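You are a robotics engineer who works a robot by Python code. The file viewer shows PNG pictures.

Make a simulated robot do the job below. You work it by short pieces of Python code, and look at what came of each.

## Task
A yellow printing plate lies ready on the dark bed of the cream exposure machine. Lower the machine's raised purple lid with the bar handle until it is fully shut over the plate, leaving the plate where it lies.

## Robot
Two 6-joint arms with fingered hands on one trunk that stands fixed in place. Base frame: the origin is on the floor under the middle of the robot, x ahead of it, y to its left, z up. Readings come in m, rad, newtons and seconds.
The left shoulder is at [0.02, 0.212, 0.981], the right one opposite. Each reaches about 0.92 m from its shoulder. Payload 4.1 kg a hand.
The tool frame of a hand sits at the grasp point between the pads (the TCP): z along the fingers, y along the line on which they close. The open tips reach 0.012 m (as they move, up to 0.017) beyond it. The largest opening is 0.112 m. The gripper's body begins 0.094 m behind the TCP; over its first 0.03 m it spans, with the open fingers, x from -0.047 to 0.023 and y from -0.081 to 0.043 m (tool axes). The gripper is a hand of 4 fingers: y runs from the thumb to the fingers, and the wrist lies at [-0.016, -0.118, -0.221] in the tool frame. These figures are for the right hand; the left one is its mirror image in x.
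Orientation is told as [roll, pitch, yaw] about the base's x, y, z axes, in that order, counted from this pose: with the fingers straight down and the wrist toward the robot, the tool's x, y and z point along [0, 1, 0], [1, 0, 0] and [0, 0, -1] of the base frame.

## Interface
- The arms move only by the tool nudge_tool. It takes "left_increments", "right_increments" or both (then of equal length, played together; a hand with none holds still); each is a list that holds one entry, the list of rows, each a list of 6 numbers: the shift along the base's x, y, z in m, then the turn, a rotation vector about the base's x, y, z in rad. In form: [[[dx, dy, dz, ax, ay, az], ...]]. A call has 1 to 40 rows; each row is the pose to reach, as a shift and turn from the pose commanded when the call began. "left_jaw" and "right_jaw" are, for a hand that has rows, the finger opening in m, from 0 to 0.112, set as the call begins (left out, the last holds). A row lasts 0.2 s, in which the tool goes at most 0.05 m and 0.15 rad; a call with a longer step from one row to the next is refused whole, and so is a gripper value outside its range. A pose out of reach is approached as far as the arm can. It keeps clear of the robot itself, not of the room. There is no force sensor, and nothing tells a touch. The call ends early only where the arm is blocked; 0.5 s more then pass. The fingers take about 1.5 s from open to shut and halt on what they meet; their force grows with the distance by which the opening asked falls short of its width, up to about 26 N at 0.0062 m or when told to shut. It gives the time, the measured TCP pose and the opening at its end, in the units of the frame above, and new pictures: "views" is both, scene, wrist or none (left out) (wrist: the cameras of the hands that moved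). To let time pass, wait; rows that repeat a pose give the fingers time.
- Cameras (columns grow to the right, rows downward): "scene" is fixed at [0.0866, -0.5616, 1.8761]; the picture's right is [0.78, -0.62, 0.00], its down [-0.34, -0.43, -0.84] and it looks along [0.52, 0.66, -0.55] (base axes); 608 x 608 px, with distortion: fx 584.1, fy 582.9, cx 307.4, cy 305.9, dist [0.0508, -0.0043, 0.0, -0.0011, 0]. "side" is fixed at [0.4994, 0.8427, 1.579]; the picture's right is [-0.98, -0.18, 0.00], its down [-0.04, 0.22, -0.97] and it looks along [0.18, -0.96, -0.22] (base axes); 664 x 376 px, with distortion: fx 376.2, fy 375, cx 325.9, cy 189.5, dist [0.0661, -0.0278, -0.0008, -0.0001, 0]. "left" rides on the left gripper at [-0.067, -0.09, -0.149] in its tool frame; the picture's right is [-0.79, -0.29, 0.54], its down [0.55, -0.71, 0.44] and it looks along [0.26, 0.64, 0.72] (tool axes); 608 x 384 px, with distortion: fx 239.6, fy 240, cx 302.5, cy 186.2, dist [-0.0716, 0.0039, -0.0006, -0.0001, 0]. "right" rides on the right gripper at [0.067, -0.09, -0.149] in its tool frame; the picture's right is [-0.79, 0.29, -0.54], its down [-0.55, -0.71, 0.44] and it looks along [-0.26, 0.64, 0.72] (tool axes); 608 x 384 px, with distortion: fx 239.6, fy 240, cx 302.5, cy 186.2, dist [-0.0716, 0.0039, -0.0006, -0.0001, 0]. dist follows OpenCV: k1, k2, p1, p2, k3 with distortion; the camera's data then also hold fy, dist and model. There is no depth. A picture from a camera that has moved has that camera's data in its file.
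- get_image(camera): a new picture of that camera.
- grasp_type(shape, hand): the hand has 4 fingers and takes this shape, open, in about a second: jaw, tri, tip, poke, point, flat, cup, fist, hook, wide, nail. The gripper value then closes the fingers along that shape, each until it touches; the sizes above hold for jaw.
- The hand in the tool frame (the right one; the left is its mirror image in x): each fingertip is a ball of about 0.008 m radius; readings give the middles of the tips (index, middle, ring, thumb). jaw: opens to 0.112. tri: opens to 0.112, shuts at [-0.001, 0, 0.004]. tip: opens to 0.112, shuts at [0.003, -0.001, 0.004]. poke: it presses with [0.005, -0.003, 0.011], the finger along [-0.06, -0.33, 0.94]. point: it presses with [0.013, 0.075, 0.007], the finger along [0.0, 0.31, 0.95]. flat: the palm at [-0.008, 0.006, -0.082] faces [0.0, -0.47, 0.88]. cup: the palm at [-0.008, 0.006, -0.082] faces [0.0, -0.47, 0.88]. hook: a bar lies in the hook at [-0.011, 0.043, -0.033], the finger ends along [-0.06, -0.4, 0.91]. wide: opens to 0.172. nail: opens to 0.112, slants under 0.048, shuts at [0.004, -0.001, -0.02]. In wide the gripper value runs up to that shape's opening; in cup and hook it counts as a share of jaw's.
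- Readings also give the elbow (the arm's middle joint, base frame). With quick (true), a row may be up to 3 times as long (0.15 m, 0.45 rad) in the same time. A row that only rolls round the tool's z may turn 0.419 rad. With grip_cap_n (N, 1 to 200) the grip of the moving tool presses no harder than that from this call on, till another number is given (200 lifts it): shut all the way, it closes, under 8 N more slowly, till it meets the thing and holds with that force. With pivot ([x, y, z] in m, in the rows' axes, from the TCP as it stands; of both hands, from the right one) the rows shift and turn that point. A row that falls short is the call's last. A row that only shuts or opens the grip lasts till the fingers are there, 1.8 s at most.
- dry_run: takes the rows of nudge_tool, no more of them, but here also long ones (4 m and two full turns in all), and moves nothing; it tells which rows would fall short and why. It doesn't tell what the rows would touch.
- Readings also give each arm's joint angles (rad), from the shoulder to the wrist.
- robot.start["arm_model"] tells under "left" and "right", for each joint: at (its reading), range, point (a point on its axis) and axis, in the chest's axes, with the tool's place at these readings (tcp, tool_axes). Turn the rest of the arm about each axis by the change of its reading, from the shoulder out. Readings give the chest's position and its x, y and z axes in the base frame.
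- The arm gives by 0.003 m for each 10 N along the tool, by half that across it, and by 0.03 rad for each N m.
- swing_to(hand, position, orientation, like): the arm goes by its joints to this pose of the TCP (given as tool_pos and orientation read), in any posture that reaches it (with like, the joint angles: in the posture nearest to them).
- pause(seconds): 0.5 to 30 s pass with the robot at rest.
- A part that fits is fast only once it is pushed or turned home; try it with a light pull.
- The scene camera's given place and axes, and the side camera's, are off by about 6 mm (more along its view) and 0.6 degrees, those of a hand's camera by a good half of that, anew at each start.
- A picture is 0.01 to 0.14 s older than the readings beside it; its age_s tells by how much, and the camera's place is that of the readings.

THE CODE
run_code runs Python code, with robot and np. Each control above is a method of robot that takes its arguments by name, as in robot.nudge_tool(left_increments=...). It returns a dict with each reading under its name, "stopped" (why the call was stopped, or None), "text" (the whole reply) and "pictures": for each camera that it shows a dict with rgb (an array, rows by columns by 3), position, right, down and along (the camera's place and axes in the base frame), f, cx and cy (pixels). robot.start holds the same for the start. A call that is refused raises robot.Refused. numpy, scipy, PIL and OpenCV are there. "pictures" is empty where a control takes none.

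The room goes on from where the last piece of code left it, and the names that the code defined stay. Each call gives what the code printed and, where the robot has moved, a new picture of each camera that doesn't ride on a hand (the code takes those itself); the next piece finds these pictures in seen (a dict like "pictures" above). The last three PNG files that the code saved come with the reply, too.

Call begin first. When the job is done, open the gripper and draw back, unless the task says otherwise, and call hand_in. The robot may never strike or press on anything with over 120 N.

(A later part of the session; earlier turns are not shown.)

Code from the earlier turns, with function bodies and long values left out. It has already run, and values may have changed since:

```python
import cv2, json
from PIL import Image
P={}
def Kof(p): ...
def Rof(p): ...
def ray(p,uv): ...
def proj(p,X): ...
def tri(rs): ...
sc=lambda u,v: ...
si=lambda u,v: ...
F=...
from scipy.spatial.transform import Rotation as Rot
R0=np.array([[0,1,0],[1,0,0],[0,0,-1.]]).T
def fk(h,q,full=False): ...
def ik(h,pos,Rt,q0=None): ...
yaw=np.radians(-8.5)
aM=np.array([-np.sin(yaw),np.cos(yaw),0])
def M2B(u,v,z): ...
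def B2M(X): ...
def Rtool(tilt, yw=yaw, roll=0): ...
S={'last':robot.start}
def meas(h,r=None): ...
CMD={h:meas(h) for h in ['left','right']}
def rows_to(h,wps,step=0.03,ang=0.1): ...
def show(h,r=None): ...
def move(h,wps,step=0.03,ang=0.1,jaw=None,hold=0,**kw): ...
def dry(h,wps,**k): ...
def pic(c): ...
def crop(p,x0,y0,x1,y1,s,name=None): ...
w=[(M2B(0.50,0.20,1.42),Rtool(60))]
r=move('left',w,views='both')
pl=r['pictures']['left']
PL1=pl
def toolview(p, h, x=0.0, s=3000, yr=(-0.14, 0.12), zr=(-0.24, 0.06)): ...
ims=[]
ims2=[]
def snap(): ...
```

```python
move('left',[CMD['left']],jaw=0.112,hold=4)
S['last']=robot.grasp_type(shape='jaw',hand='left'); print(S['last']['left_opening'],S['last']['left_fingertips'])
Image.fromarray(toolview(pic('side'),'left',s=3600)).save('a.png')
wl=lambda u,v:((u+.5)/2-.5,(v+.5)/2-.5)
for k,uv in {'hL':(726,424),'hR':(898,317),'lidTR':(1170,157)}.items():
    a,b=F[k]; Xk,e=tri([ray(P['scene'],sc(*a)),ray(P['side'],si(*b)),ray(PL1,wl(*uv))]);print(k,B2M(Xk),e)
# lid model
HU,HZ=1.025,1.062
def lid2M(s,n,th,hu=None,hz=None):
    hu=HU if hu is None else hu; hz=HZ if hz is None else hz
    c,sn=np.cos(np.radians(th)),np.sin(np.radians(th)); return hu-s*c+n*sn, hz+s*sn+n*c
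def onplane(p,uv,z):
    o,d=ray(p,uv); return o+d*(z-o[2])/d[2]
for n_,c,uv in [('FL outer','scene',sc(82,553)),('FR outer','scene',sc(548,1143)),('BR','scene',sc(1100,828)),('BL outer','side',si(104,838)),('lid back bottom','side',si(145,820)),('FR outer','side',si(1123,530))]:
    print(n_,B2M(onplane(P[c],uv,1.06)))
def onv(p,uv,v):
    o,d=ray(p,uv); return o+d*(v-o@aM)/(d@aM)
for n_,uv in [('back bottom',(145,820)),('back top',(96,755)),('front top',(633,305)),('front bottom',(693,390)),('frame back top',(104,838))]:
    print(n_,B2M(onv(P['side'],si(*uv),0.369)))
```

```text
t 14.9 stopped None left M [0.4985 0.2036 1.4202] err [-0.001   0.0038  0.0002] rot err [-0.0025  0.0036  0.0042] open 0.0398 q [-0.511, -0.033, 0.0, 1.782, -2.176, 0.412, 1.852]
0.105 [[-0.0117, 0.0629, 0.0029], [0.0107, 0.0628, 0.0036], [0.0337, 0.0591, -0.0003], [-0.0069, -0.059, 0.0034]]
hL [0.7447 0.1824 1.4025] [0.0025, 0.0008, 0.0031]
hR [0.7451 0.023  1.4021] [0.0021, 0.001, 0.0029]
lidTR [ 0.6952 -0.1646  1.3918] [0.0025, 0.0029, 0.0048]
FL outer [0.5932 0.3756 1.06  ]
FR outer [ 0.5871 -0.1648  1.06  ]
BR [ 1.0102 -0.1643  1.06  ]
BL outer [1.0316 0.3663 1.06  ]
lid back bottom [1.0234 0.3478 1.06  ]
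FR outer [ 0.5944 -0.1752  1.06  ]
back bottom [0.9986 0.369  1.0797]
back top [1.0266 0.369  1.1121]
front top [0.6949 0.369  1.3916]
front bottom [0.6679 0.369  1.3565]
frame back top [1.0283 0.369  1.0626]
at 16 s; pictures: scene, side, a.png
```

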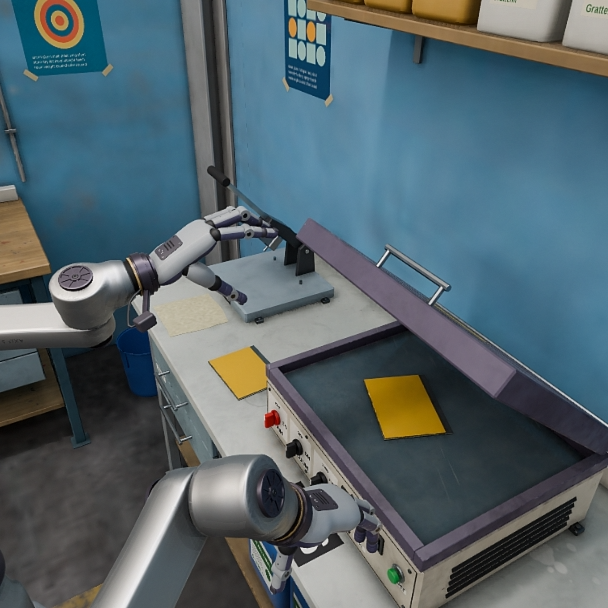

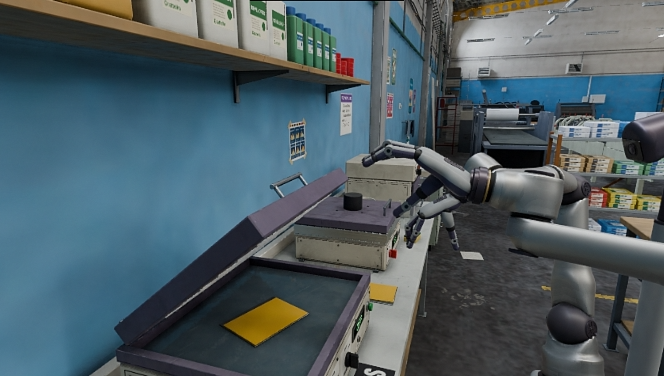

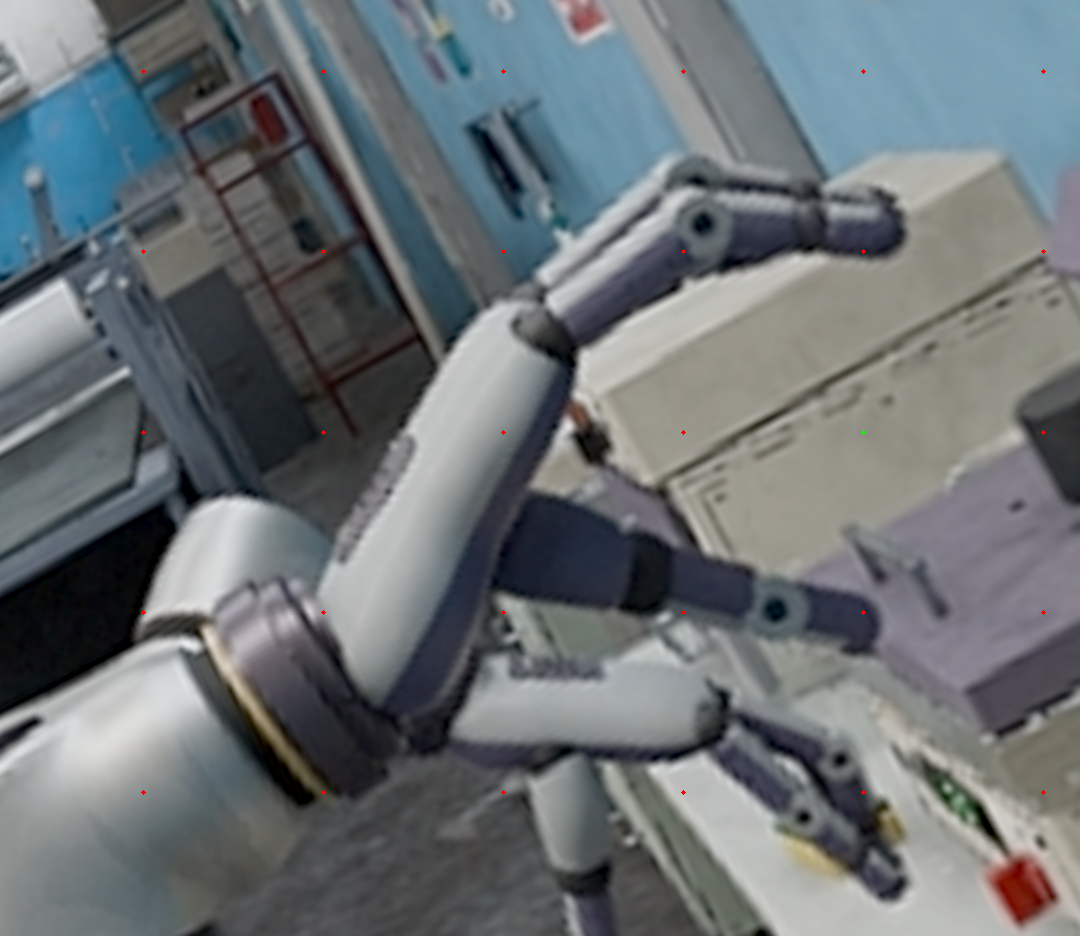

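```python
HU,HZ=1.032,1.111
TH0=40.0
def rot2(p,dth):  # close lid by dth degrees
    a=np.radians(dth); d=np.array(p)-[HU,HZ]
    return np.array([HU+d[0]*np.cos(a)-d[1]*np.sin(a),HZ+d[0]*np.sin(a)+d[1]*np.cos(a)])
BAR=np.array([0.745,1.4015]); ET=np.array([0.695,1.3915]); EB=np.array([0.668,1.3565]); BT=np.array([1.0266,1.112]); BB=np.array([0.9986,1.0797])
print([rot2(p,40) for p in (BAR,ET,EB,BT,BB)])
def overlay(im,tilt,bar_yz,s,yr=(-0.14,0.12),zr=(-0.24,0.06)):
    t=np.radians(tilt); y=np.array([np.cos(t),np.sin(t)]); z=np.array([np.sin(t),-np.cos(t)])
    px=lambda p:(int(((p-BAR)@z+bar_yz[1]-zr[0])*s),int((yr[1]-(p-BAR)@y-bar_yz[0])*s))
    im=im.copy(); cv2.polylines(im,[np.array([px(p) for p in (BT,ET,EB,BB)])],False,(255,255,0),1); cv2.circle(im,px(BAR),int(0.006*s),(255,255,0),1); return im
S['last']=robot.pause(seconds=0.5); print(S['last']['left_fingertips'])
i1=toolview(pic('side'),'left',s=2600)
S['last']=robot.grasp_type(shape='wide',hand='left'); print(S['last']['left_opening'],S['last']['left_fingertips'])
move('left',[CMD['left']],jaw=0.13,hold=6); print(S['last']['left_fingertips'])
i2=toolview(pic('side'),'left',s=2600)
Image.fromarray(np.hstack([overlay(i1,58,(0.046,-0.01),2600),overlay(i2,58,(0.052,-0.014),2600)])).save('a.png')
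```

```text
[array([0.6254, 1.1491]), array([0.5935, 1.1093]), array([0.5954, 1.0651]), array([1.0272, 1.1083]), array([1.0265, 1.0656])]
[[-0.0122, 0.0627, 0.0039], [0.0109, 0.064, 0.004], [0.0337, 0.0635, 0.0004], [-0.0004, -0.0653, 0.0011]]
0.1692 [[-0.0147, 0.093, -0.019], [0.0106, 0.0919, -0.016], [0.0364, 0.0919, -0.0205], [-0.0003, -0.0925, -0.0168]]
t 20.1 stopped None left M [0.4985 0.2036 1.4202] err [-0.001   0.0038  0.0002] rot err [-0.0025  0.0036  0.0042] open 0.1305 q [-0.511, -0.033, 0.0, 1.782, -2.176, 0.412, 1.852]
[[-0.0129, 0.0721, -0.0023], [0.0105, 0.0728, -0.0011], [0.0349, 0.0727, -0.0058], [0.0, -0.0726, -0.0029]]
at 20 s; pictures: scene, side, a.png
```

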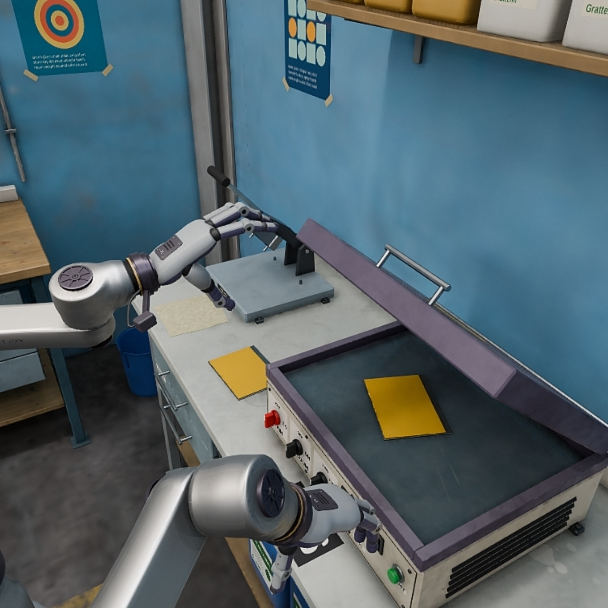

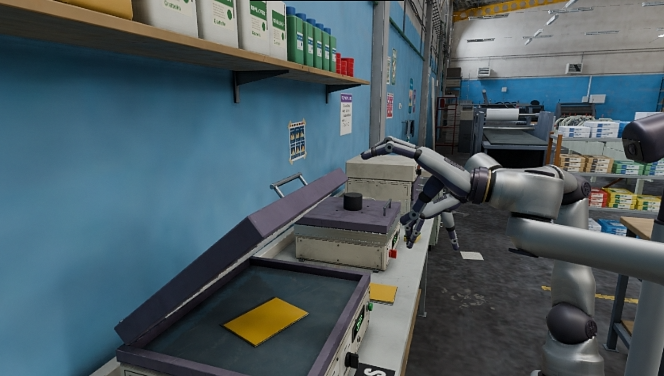

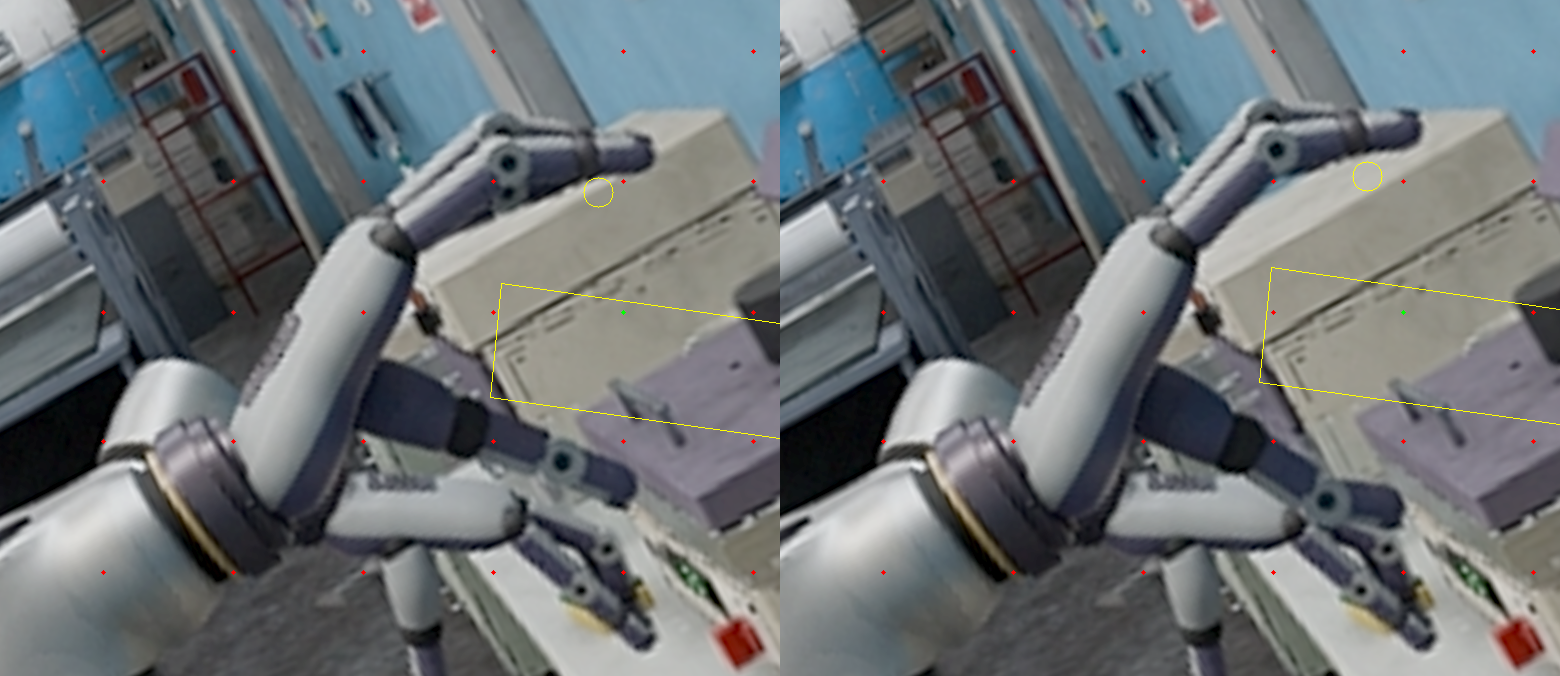

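```python
V=0.092
def pose(bar,tilt,by,bz,v=V):
    R=Rtool(tilt); return (M2B(bar[0],v,bar[1])-by*R[:,1]-bz*R[:,2],R)
q=S['last']['left_joint angles']
for b,t,by,bz in [(BAR,58,0.048,0.08),(BAR,58,0.048,0.03),(BAR,58,0.048,-0.012)]+[(rot2(BAR,d),58,0.058,-0.012) for d in (0,5,10,15)]:
    q,e=ik('left',*pose(b,t,by,bz),q);print(q,round(e,4))
for tl in (30,20,10,0):
    for d in (10,15,20,30,40):
        q,e=ik('left',*pose(rot2(BAR,d),tl,0,0));print(tl,d,q,round(e,4))
w=[pose(BAR,58,0.048,0.08)]
r=move('left',w,step=0.02,views='wrist',hold=1)
crop(r['pictures']['left'],0,0,608,384,2,'w.png')
def views():
    global PS,PC
    PS=pic('side');PC=pic('scene')
    crop(PS,210,120,450,300,5,'si.png');crop(PC,200,170,560,480,4,'sc.png')
views()
```

```text
[-0.6082  0.4787  0.      1.2684 -1.9906  0.4839  1.6768] 0.0
[-0.5502  0.5841  0.      1.1695 -2.0635  0.4355  1.7466] 0.0
[-0.5106  0.6865  0.      1.0546 -2.0886  0.3953  1.7664] 0.0
[-0.5003  0.6586  0.      1.1228 -2.1835  0.4084  1.8674] 0.0
[-0.4813  0.568   0.      1.3378 -2.4108  0.4777  2.1129] 0.0
[-0.4677  0.506   0.      1.5126 -2.5547  0.5595  2.2724] 0.0
[-0.4546  0.4655  0.      1.6631 -2.6568  0.6483  2.3887] 0.0
30 10 [-0.6928  0.8615  0.      0.3952 -0.7986  0.9391  0.4528] 0.0346
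30 15 [-0.6965  0.8701  0.      0.3904 -0.7781  0.9906  0.4401] 0.0079
30 20 [-0.6788  0.6515  0.      0.9544 -0.9776  0.7686  0.7619] 0.0
30 30 [-0.6199  0.4909  0.      1.4841 -1.4034  0.5721  1.2817] 0.0
30 40 [-0.5322  0.4577  0.      1.7591 -1.8621  0.5095  1.7624] 0.0
20 10 [-0.6972  0.8518  0.      0.3819 -0.7355  1.0508  0.4139] 0.0676
20 15 [-0.6989  0.8613  0.      0.3774 -0.717   1.1007  0.4044] 0.0412
20 20 [-0.6969  0.8761  0.      0.3734 -0.6997  1.1432  0.3976] 0.0155
20 30 [-0.6681  0.6065  0.      1.1333 -0.9082  0.8062  0.7846] 0.0
20 40 [-0.6091  0.521   0.      1.5381 -1.2295  0.6002  1.1764] 0.0
10 10 [-0.6978  0.8454  0.      0.3699 -0.681   1.1575  0.3876] 0.1011
10 15 [-0.6978  0.8559  0.      0.3658 -0.6637  1.206   0.3801] 0.0747
10 20 [-0.6942  0.8716  0.      0.3619 -0.6468  1.2471  0.3746] 0.049
10 30 [-0.6764  0.9194  0.      0.3551 -0.6147  1.3028  0.3682] 0.0011
10 40 [-0.64    0.6365  0.      1.1952 -0.7973  0.8511  0.7433] 0.0
0 10 [-0.6952  0.8418  0.      0.3589 -0.6308  1.2611  0.3701] 0.1347
0 15 [-0.6936  0.8535  0.      0.3548 -0.6141  1.3085  0.3641] 0.1083
0 20 [-0.6886  0.8702  0.      0.351  -0.5975  1.3485  0.3594] 0.0826
0 30 [-0.6685  0.9196  0.      0.3442 -0.5654  1.4021  0.353 ] 0.0346
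0 40 [-0.6368  0.8492  0.      0.6648 -0.5647  1.2444  0.4518] 0.0
t 22.7 stopped None left M [0.6512 0.0933 1.4034] err [-0.0004  0.0013  0.0002] rot err [ 0.0004 -0.0048  0.0041] open 0.1305 q [-0.607, 0.473, 0.0, 1.278, -2.009, 0.49, 1.693]
at 23 s; pictures: scene, side, w.png, si.png, sc.png
```

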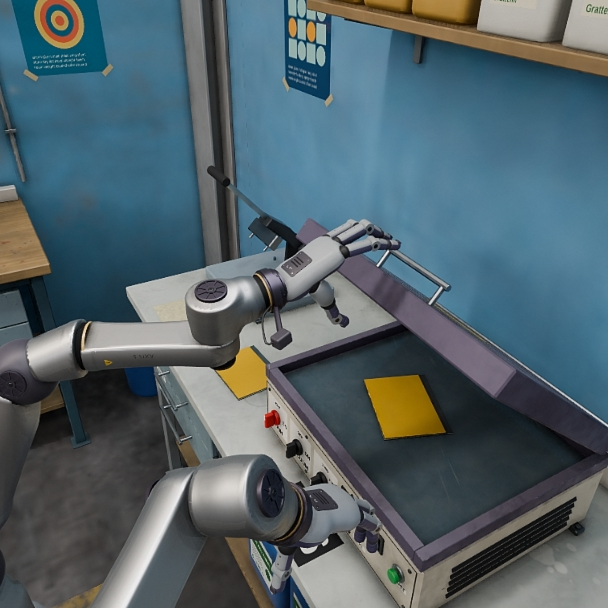

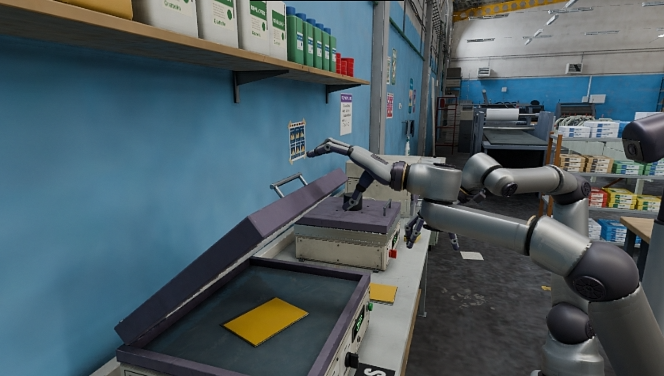

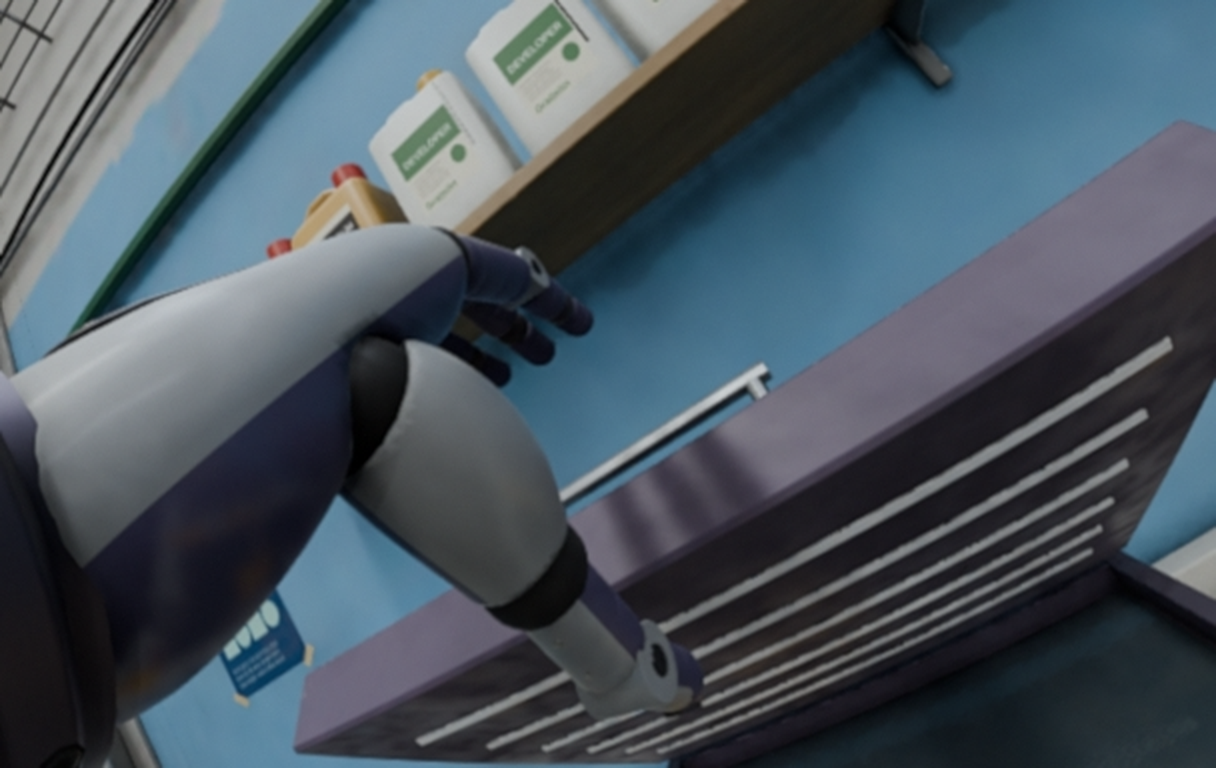

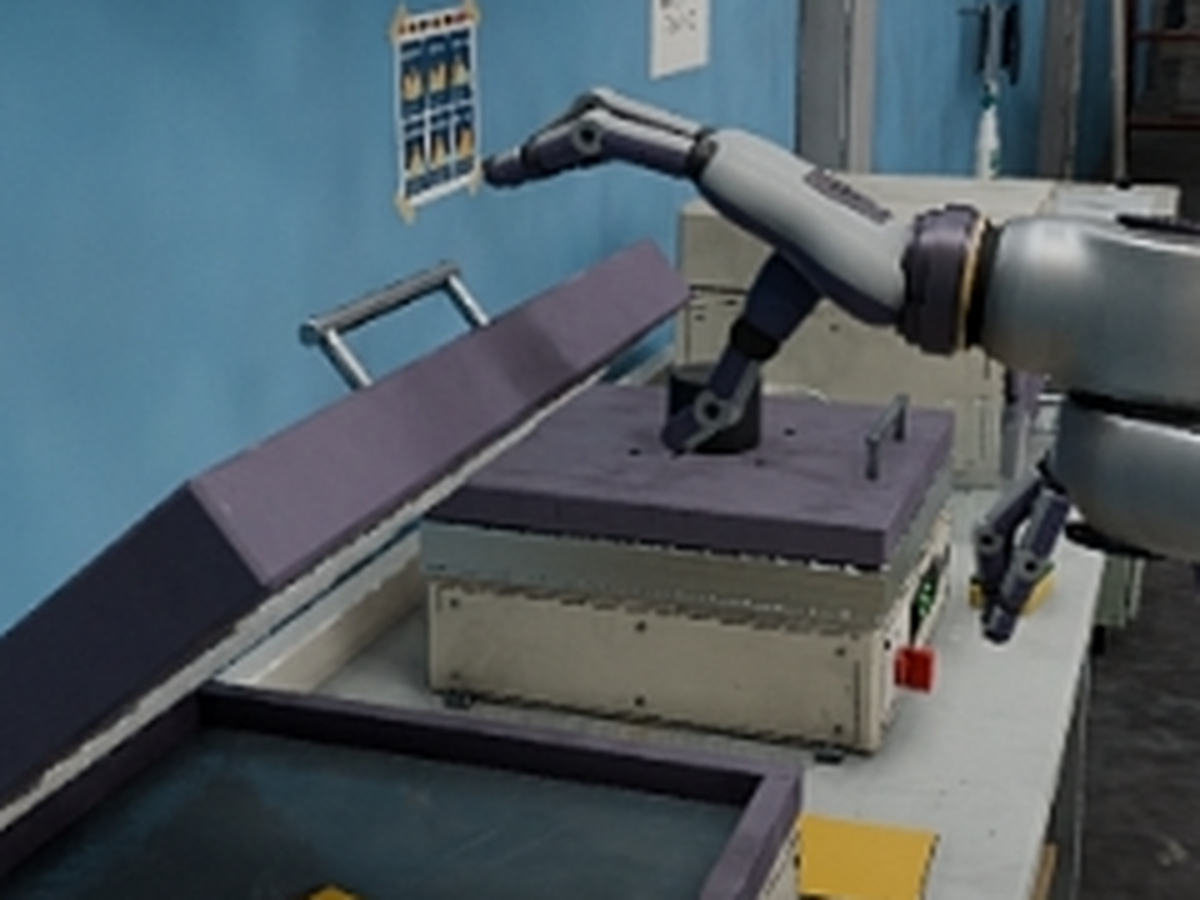

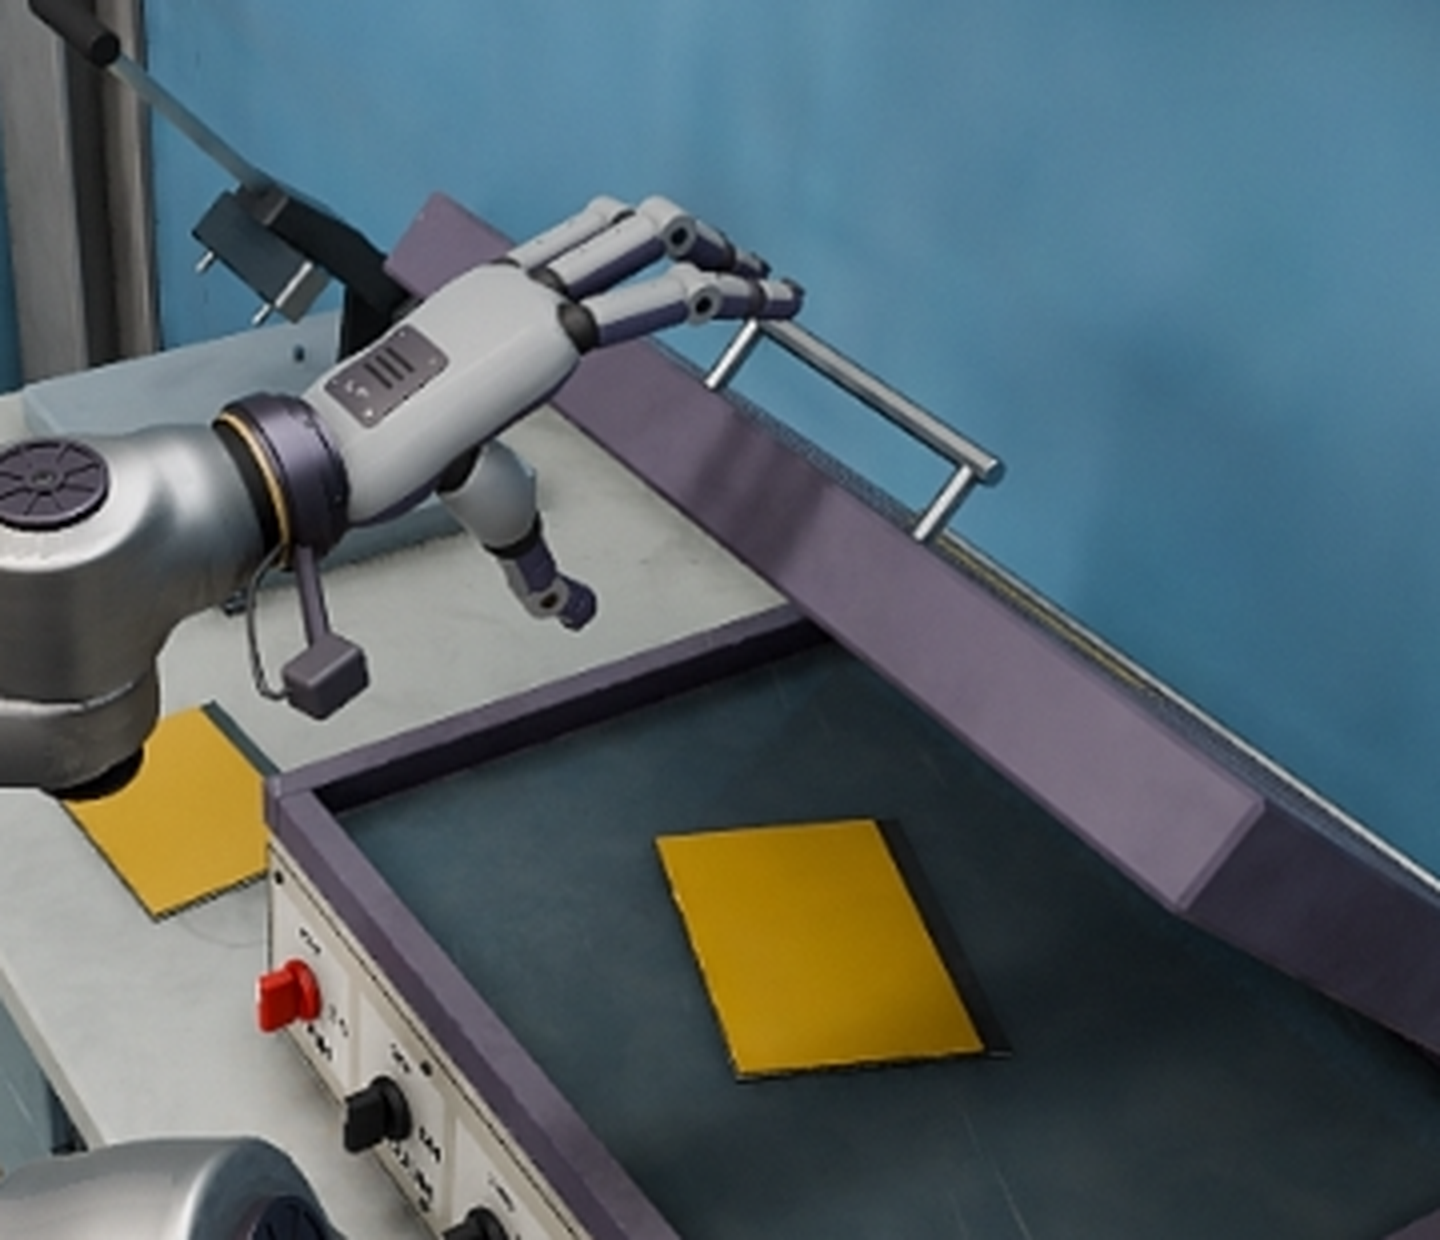

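```python
sc4=lambda u,v:(200+(u+.5)/4-.5,170+(v+.5)/4-.5)
si5=lambda u,v:(210+(u+.5)/5-.5,120+(v+.5)/5-.5)
p,R=meas('left');T=p+np.array(S['last']['left_fingertips'])@R.T
Xt,e=tri([ray(PC,sc4(579,603)),ray(PS,si5(682,432))]);print(B2M(Xt),B2M(T[3]),e)
print((proj(PC,T)-[200,170]+.5)*4-.5,(proj(PS,T)-[210,120]+.5)*5-.5)
PL2=r['pictures']['left']
print(B2M(tri([ray(PL1,wl(898,317)),ray(PL2,wl(767,370)),ray(P['scene'],sc(625,323))])[0]))
print((proj(PL2,[M2B(BAR[0],0.023,BAR[1]),M2B(ET[0],-0.166,ET[1]),M2B(EB[0],0.37,EB[1])])+.5)*2-.5)
r=move('left',[pose(BAR,58,0.048,0.02)],step=0.01,views='wrist',hold=1)
crop(r['pictures']['left'],0,0,608,384,2,'w.png');views()
```

```text
[0.6008 0.0918 1.3451] [0.6105 0.0932 1.3432] [0.0003, 0.0003]
[[796.3976 294.2955]
 [762.2723 269.6491]
 [717.2006 242.475 ]
 [597.0451 598.8244]] [[515.0017 163.4439]
 [494.1738 169.4488]
 [482.6817 171.1817]
 [660.6064 434.504 ]]
[0.7448 0.023  1.4031]
[[ 770.2663  373.062 ]
 [1197.947   121.4441]
 [ 295.096   755.5433]]
t 24.5 stopped None left M [0.7022 0.0935 1.37  ] err [-0.0002  0.0016 -0.0014] rot err [ 0.0004 -0.0048  0.0041] open 0.1305 q [-0.538, 0.604, 0.0, 1.152, -2.093, 0.431, 1.773]
at 25 s; pictures: scene, side, w.png, si.png, sc.png
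```

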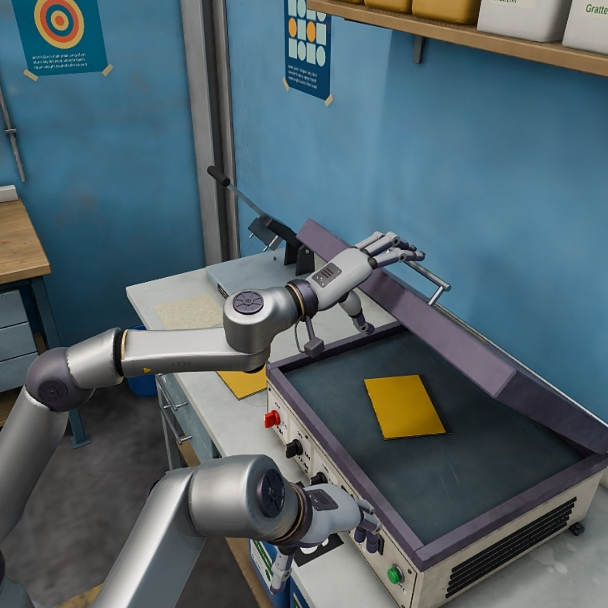

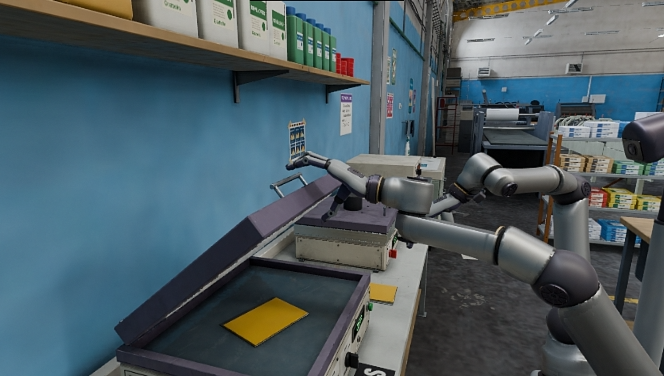

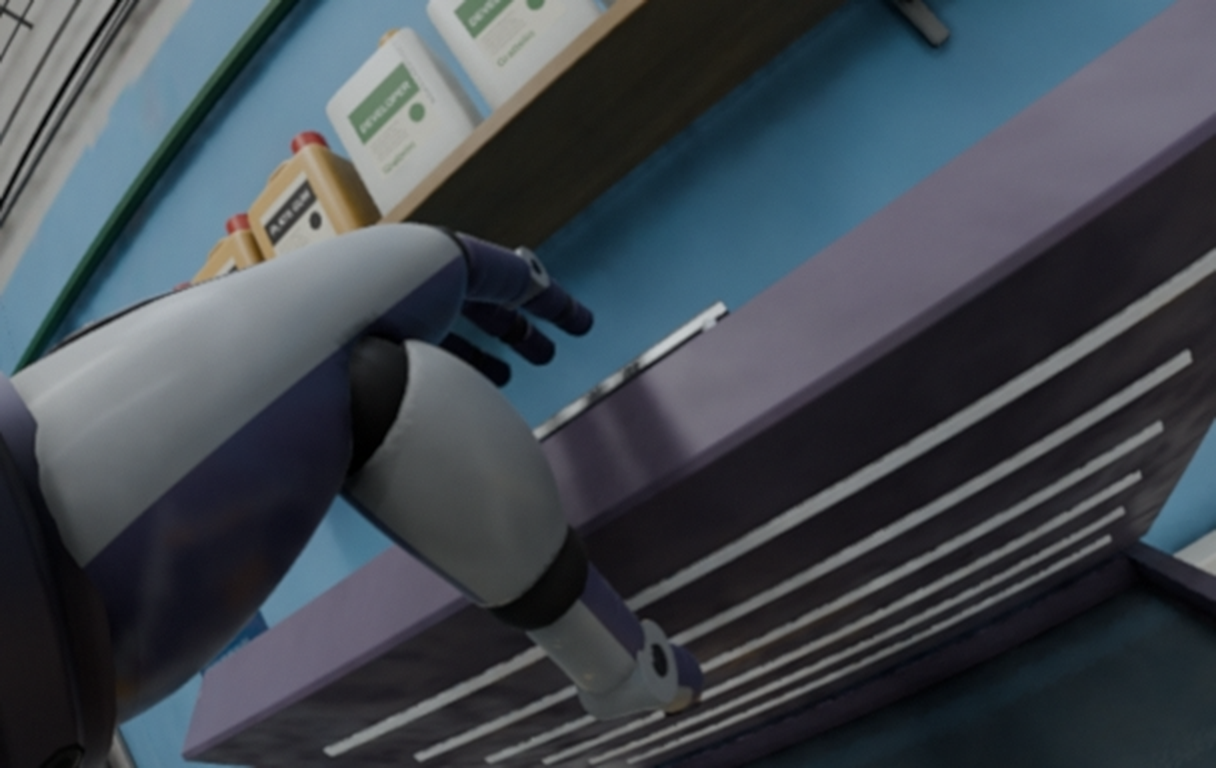

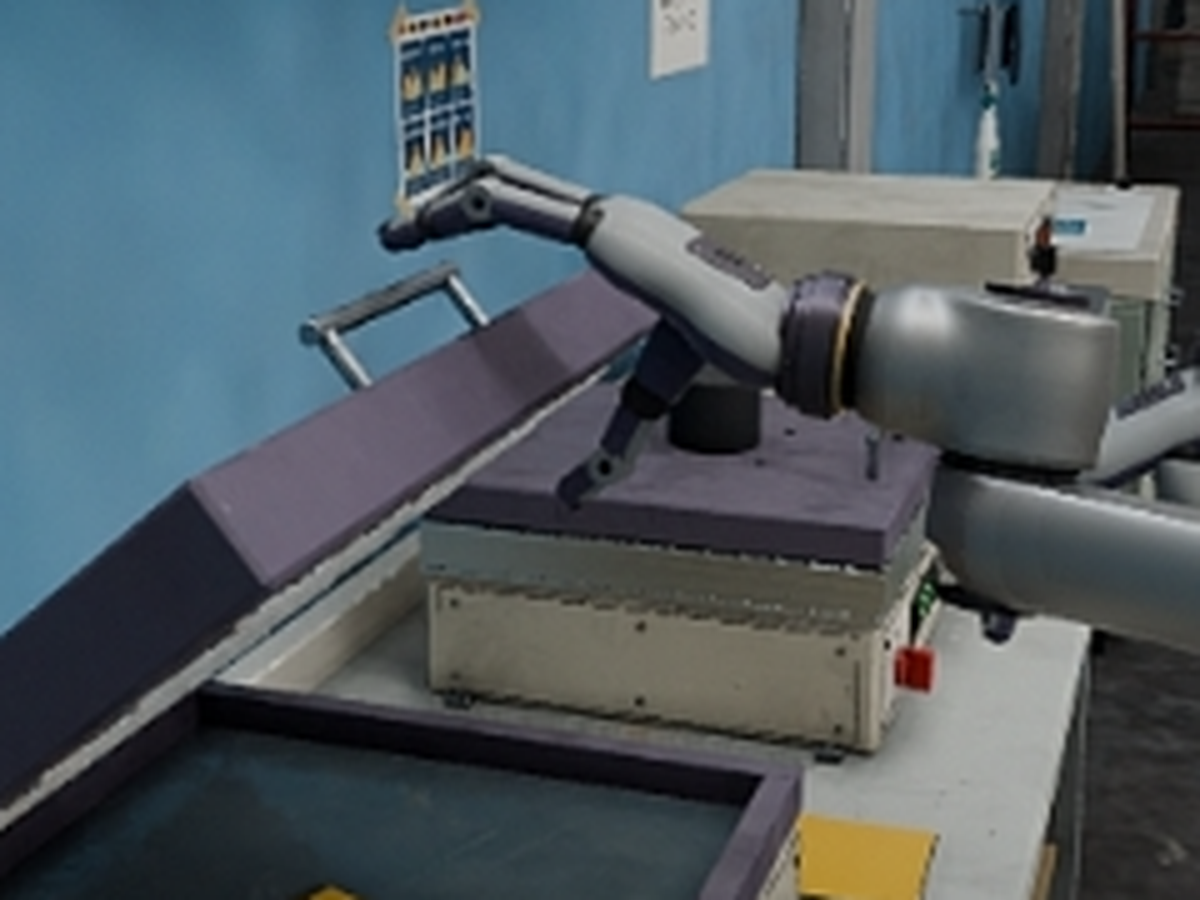

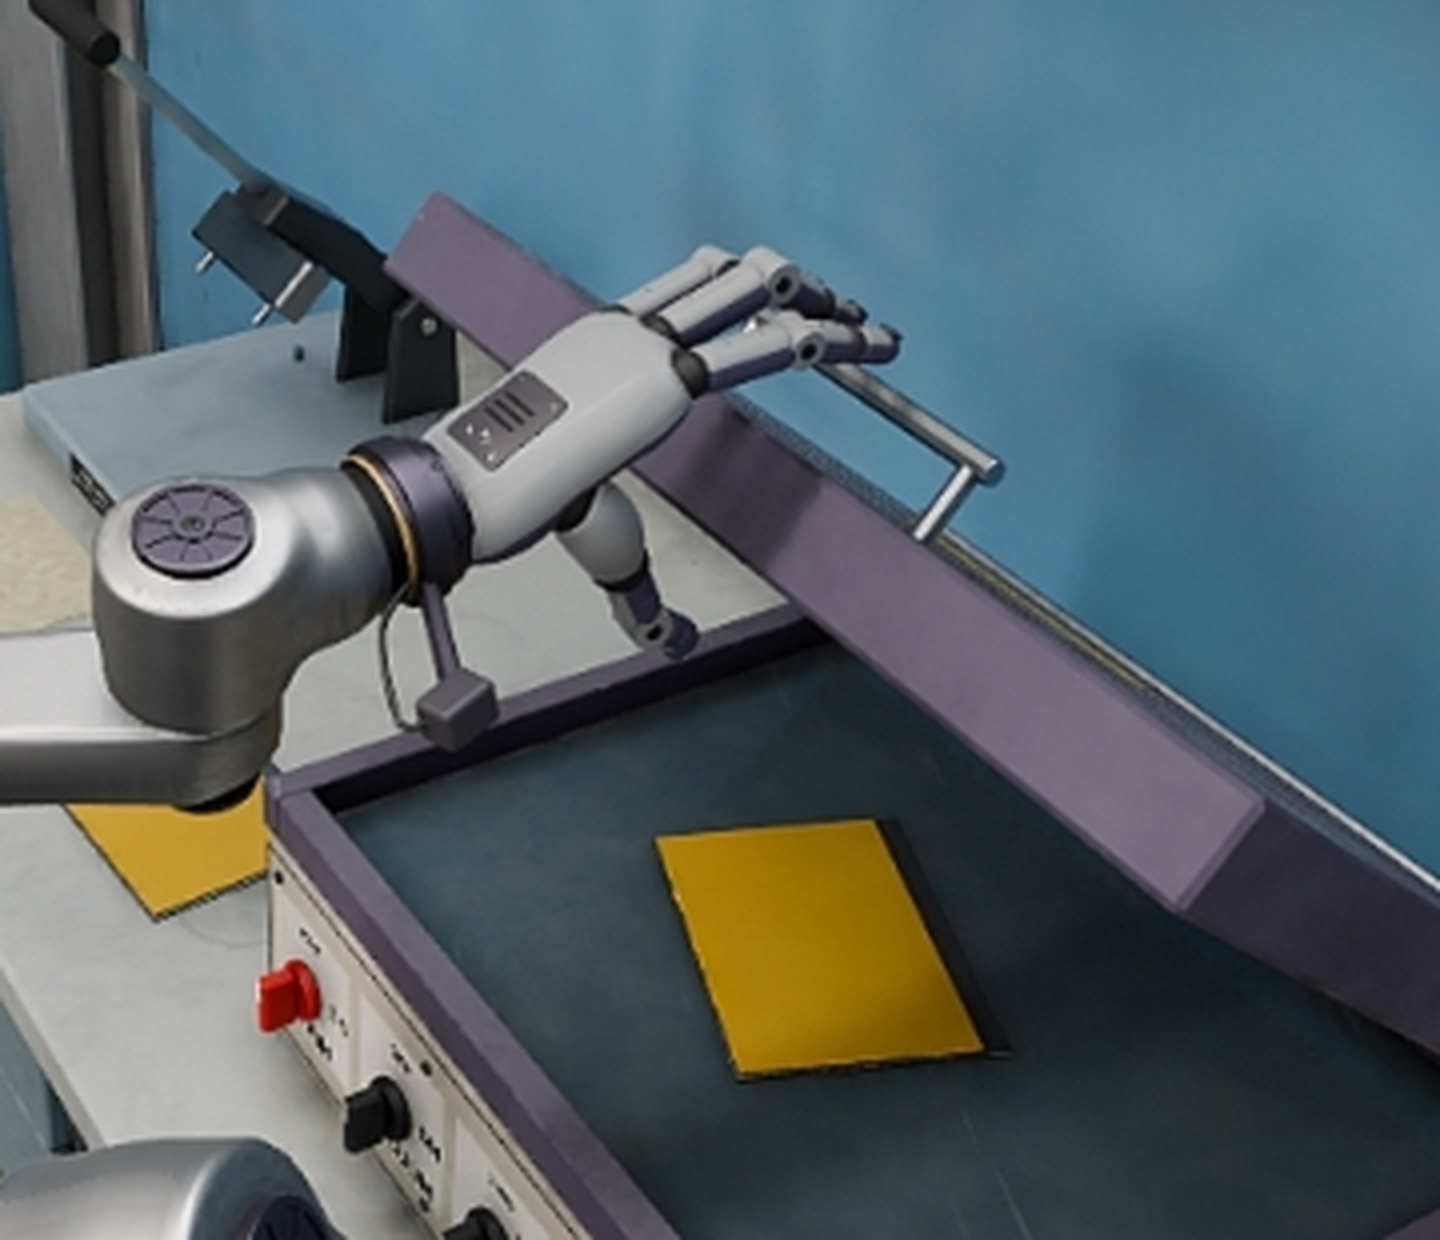

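```python
r=move('left',[pose(BAR,58,0.048,-0.013)],step=0.007,views='wrist',hold=1)
print(r['left_fingertips'])
crop(r['pictures']['left'],0,0,608,384,2,'w.png');views()
```

```text
t 25.8 stopped None left M [0.7299 0.0938 1.3533] err [-0.0005  0.0019 -0.0006] rot err [-0.0012 -0.0046  0.0035] open 0.1305 q [-0.506, 0.681, 0.0, 1.066, -2.117, 0.4, 1.794]
[[-0.0129, 0.0721, -0.0023], [0.0105, 0.0728, -0.0011], [0.0349, 0.0727, -0.0058], [0.0, -0.0726, -0.0029]]
at 26 s; pictures: scene, side, w.png, si.png, sc.png
```

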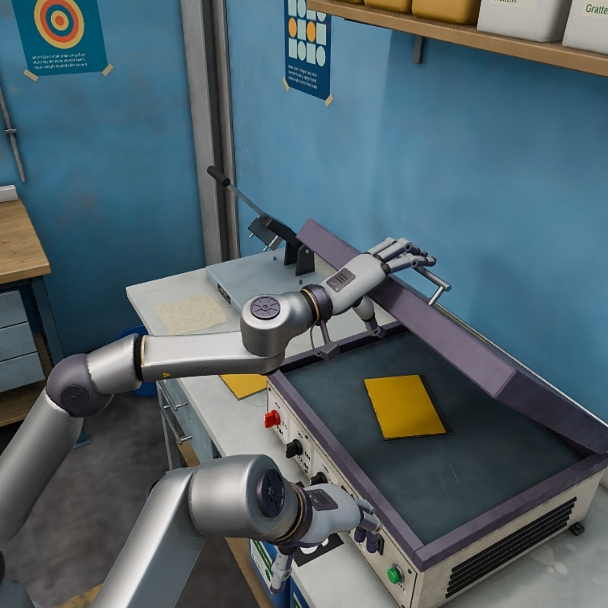

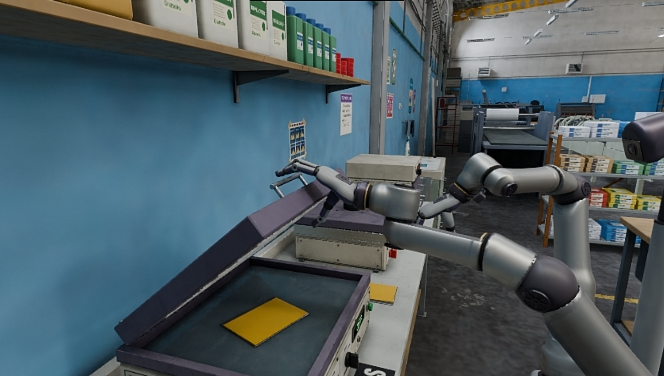

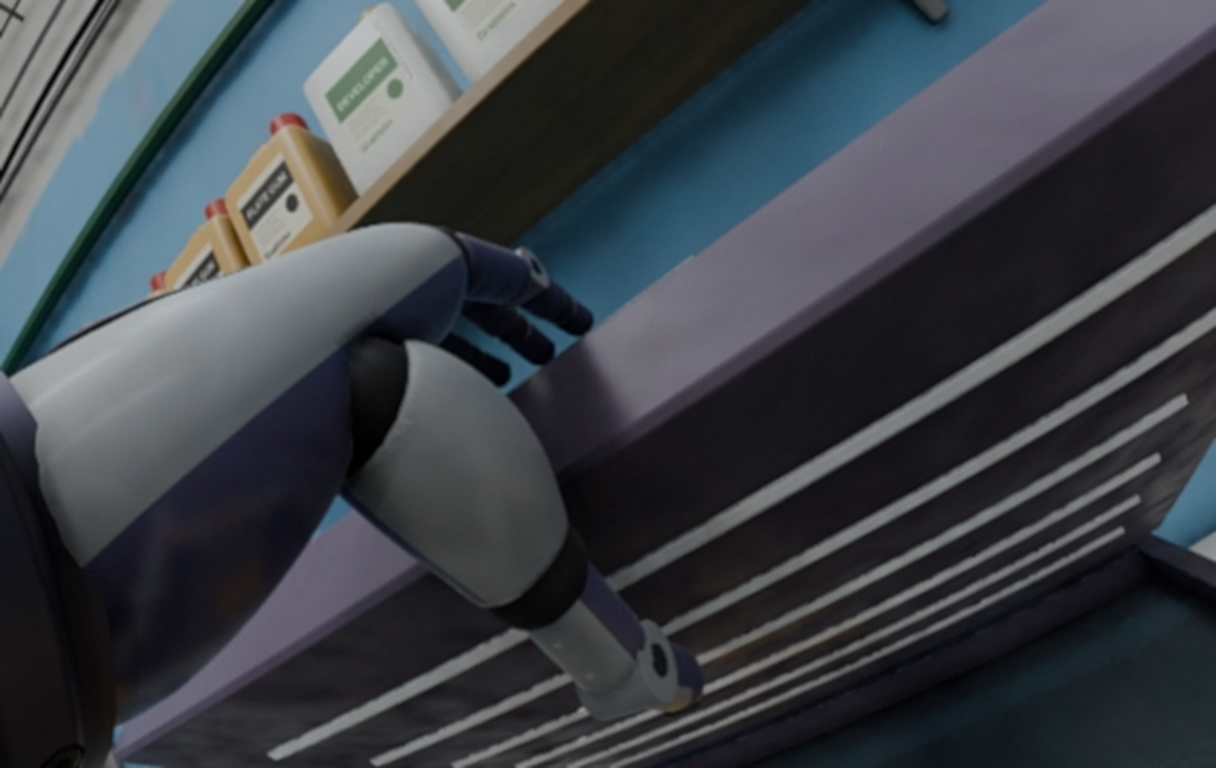

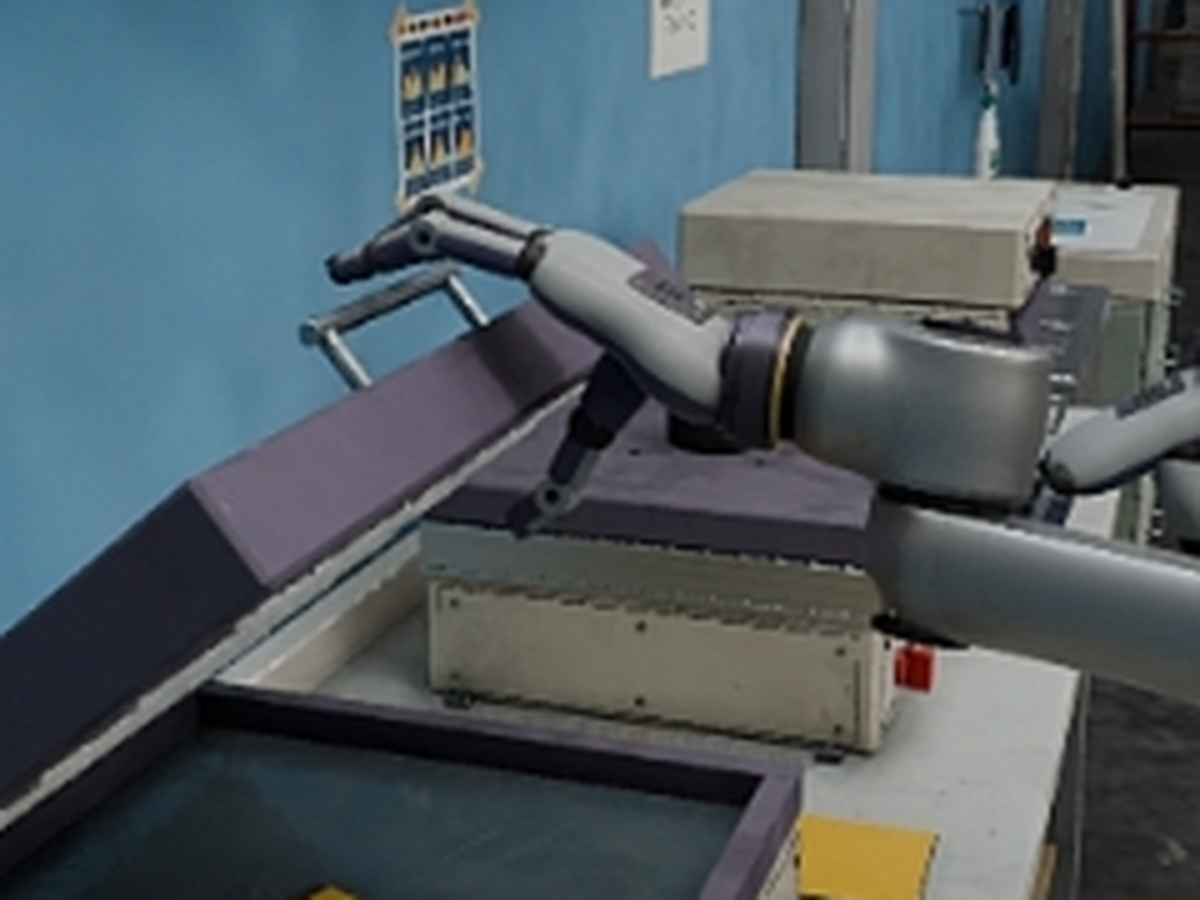

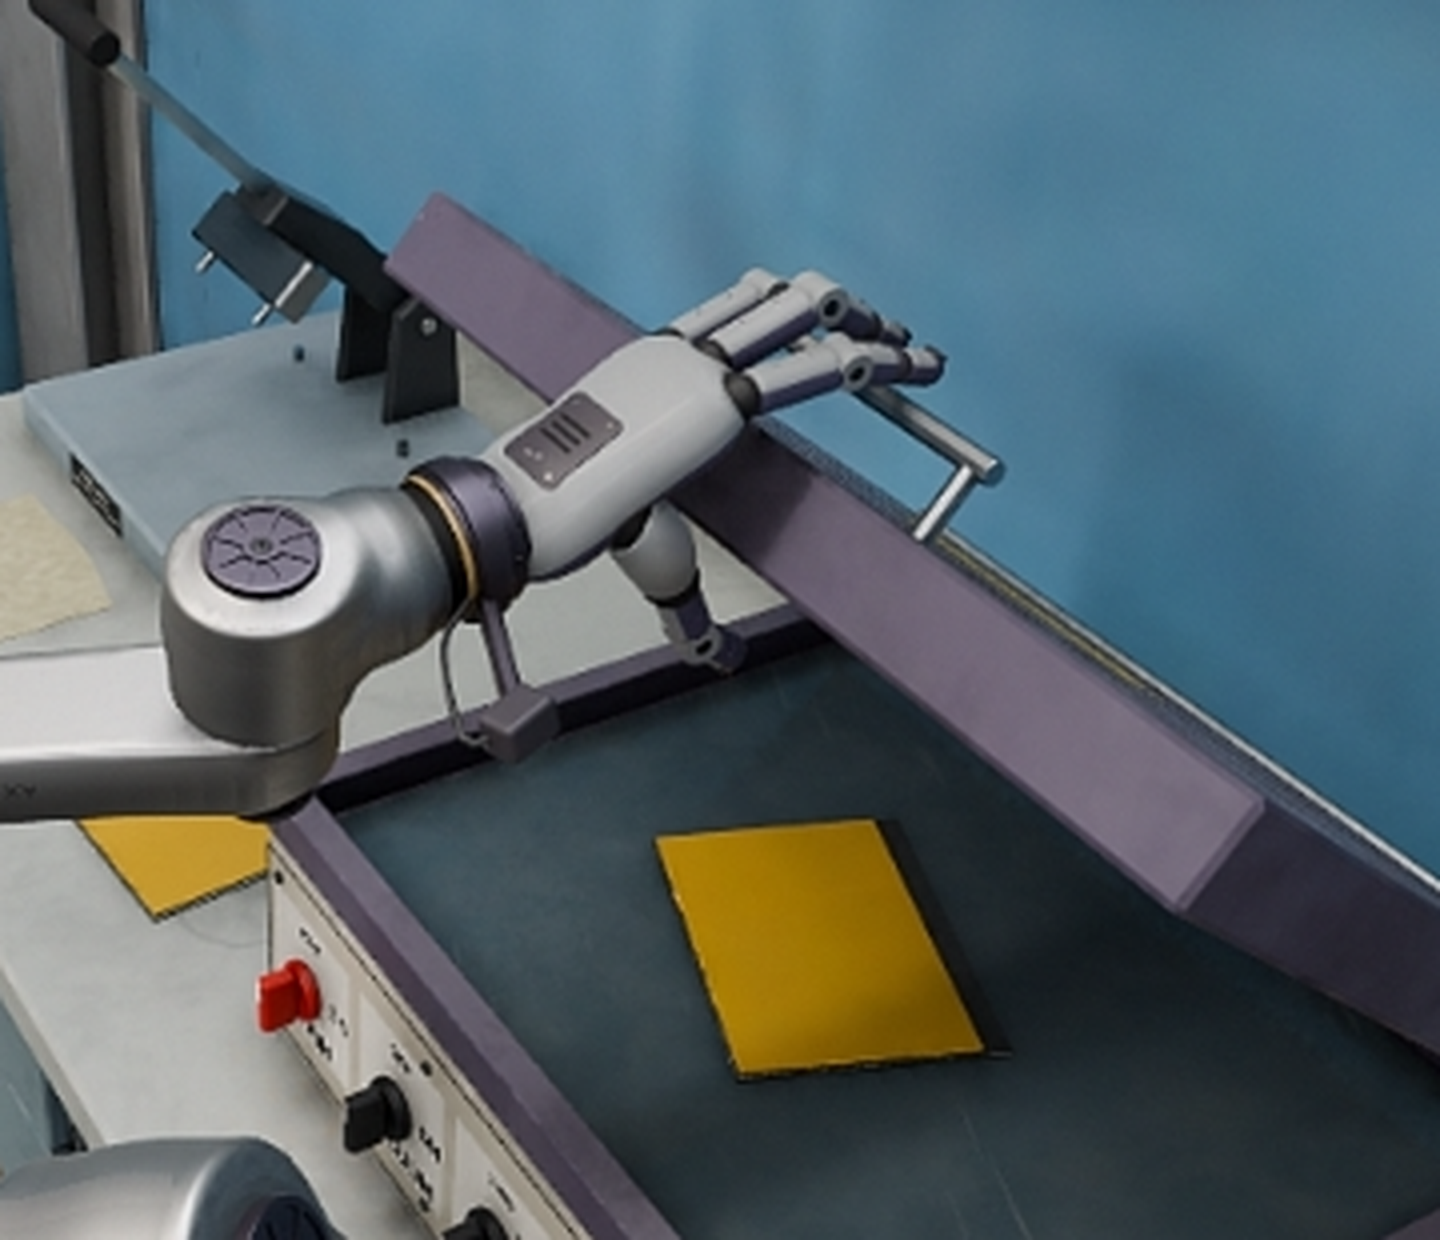

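```python
def drawlid(p,d,x0,y0,x1,y1,s,name):
    im=np.array(crop(p,x0,y0,x1,y1,s))
    f=lambda q,v:tuple(int(round(c)) for c in (proj(p,M2B(q[0],v,q[1]))[0]-[x0,y0]+.5)*s-.5)
    for q,vs in ((BAR,(0.022,0.1815)),(ET,(-0.166,0.369)),(EB,(-0.166,0.369))):
        for v in vs: cv2.circle(im,f(rot2(q,d),v),3,(255,0,0),-1)
    Image.fromarray(im).save(name)
def views(d):
    global PS,PC
    PS=pic('side');PC=pic('scene')
    drawlid(PS,d,100,140,440,376,4,'si.png');drawlid(PC,d,200,190,608,608,3,'sc.png')
r=move('left',[pose(BAR,58,0.056,-0.015)]+[pose(rot2(BAR,d),58,0.056,-0.015) for d in (1,2,3,4)],step=0.004,views='wrist',hold=1)
print(r['left_fingertips'])
crop(r['pictures']['left'],0,0,608,384,2,'w.png');views(4)
```

```text
t 28.3 stopped None left M [0.708  0.0928 1.3276] err [-0.0004  0.0008  0.0023] rot err [-0.0019 -0.0095  0.0035] open 0.1301 q [-0.482, 0.59, 0.0, 1.285, -2.384, 0.466, 2.08]
[[-0.0126, 0.0718, -0.001], [0.0105, 0.0726, -0.0012], [0.0343, 0.0717, -0.0054], [0.0, -0.0726, -0.0029]]
at 28 s; pictures: scene, side, w.png, si.png, sc.png
```

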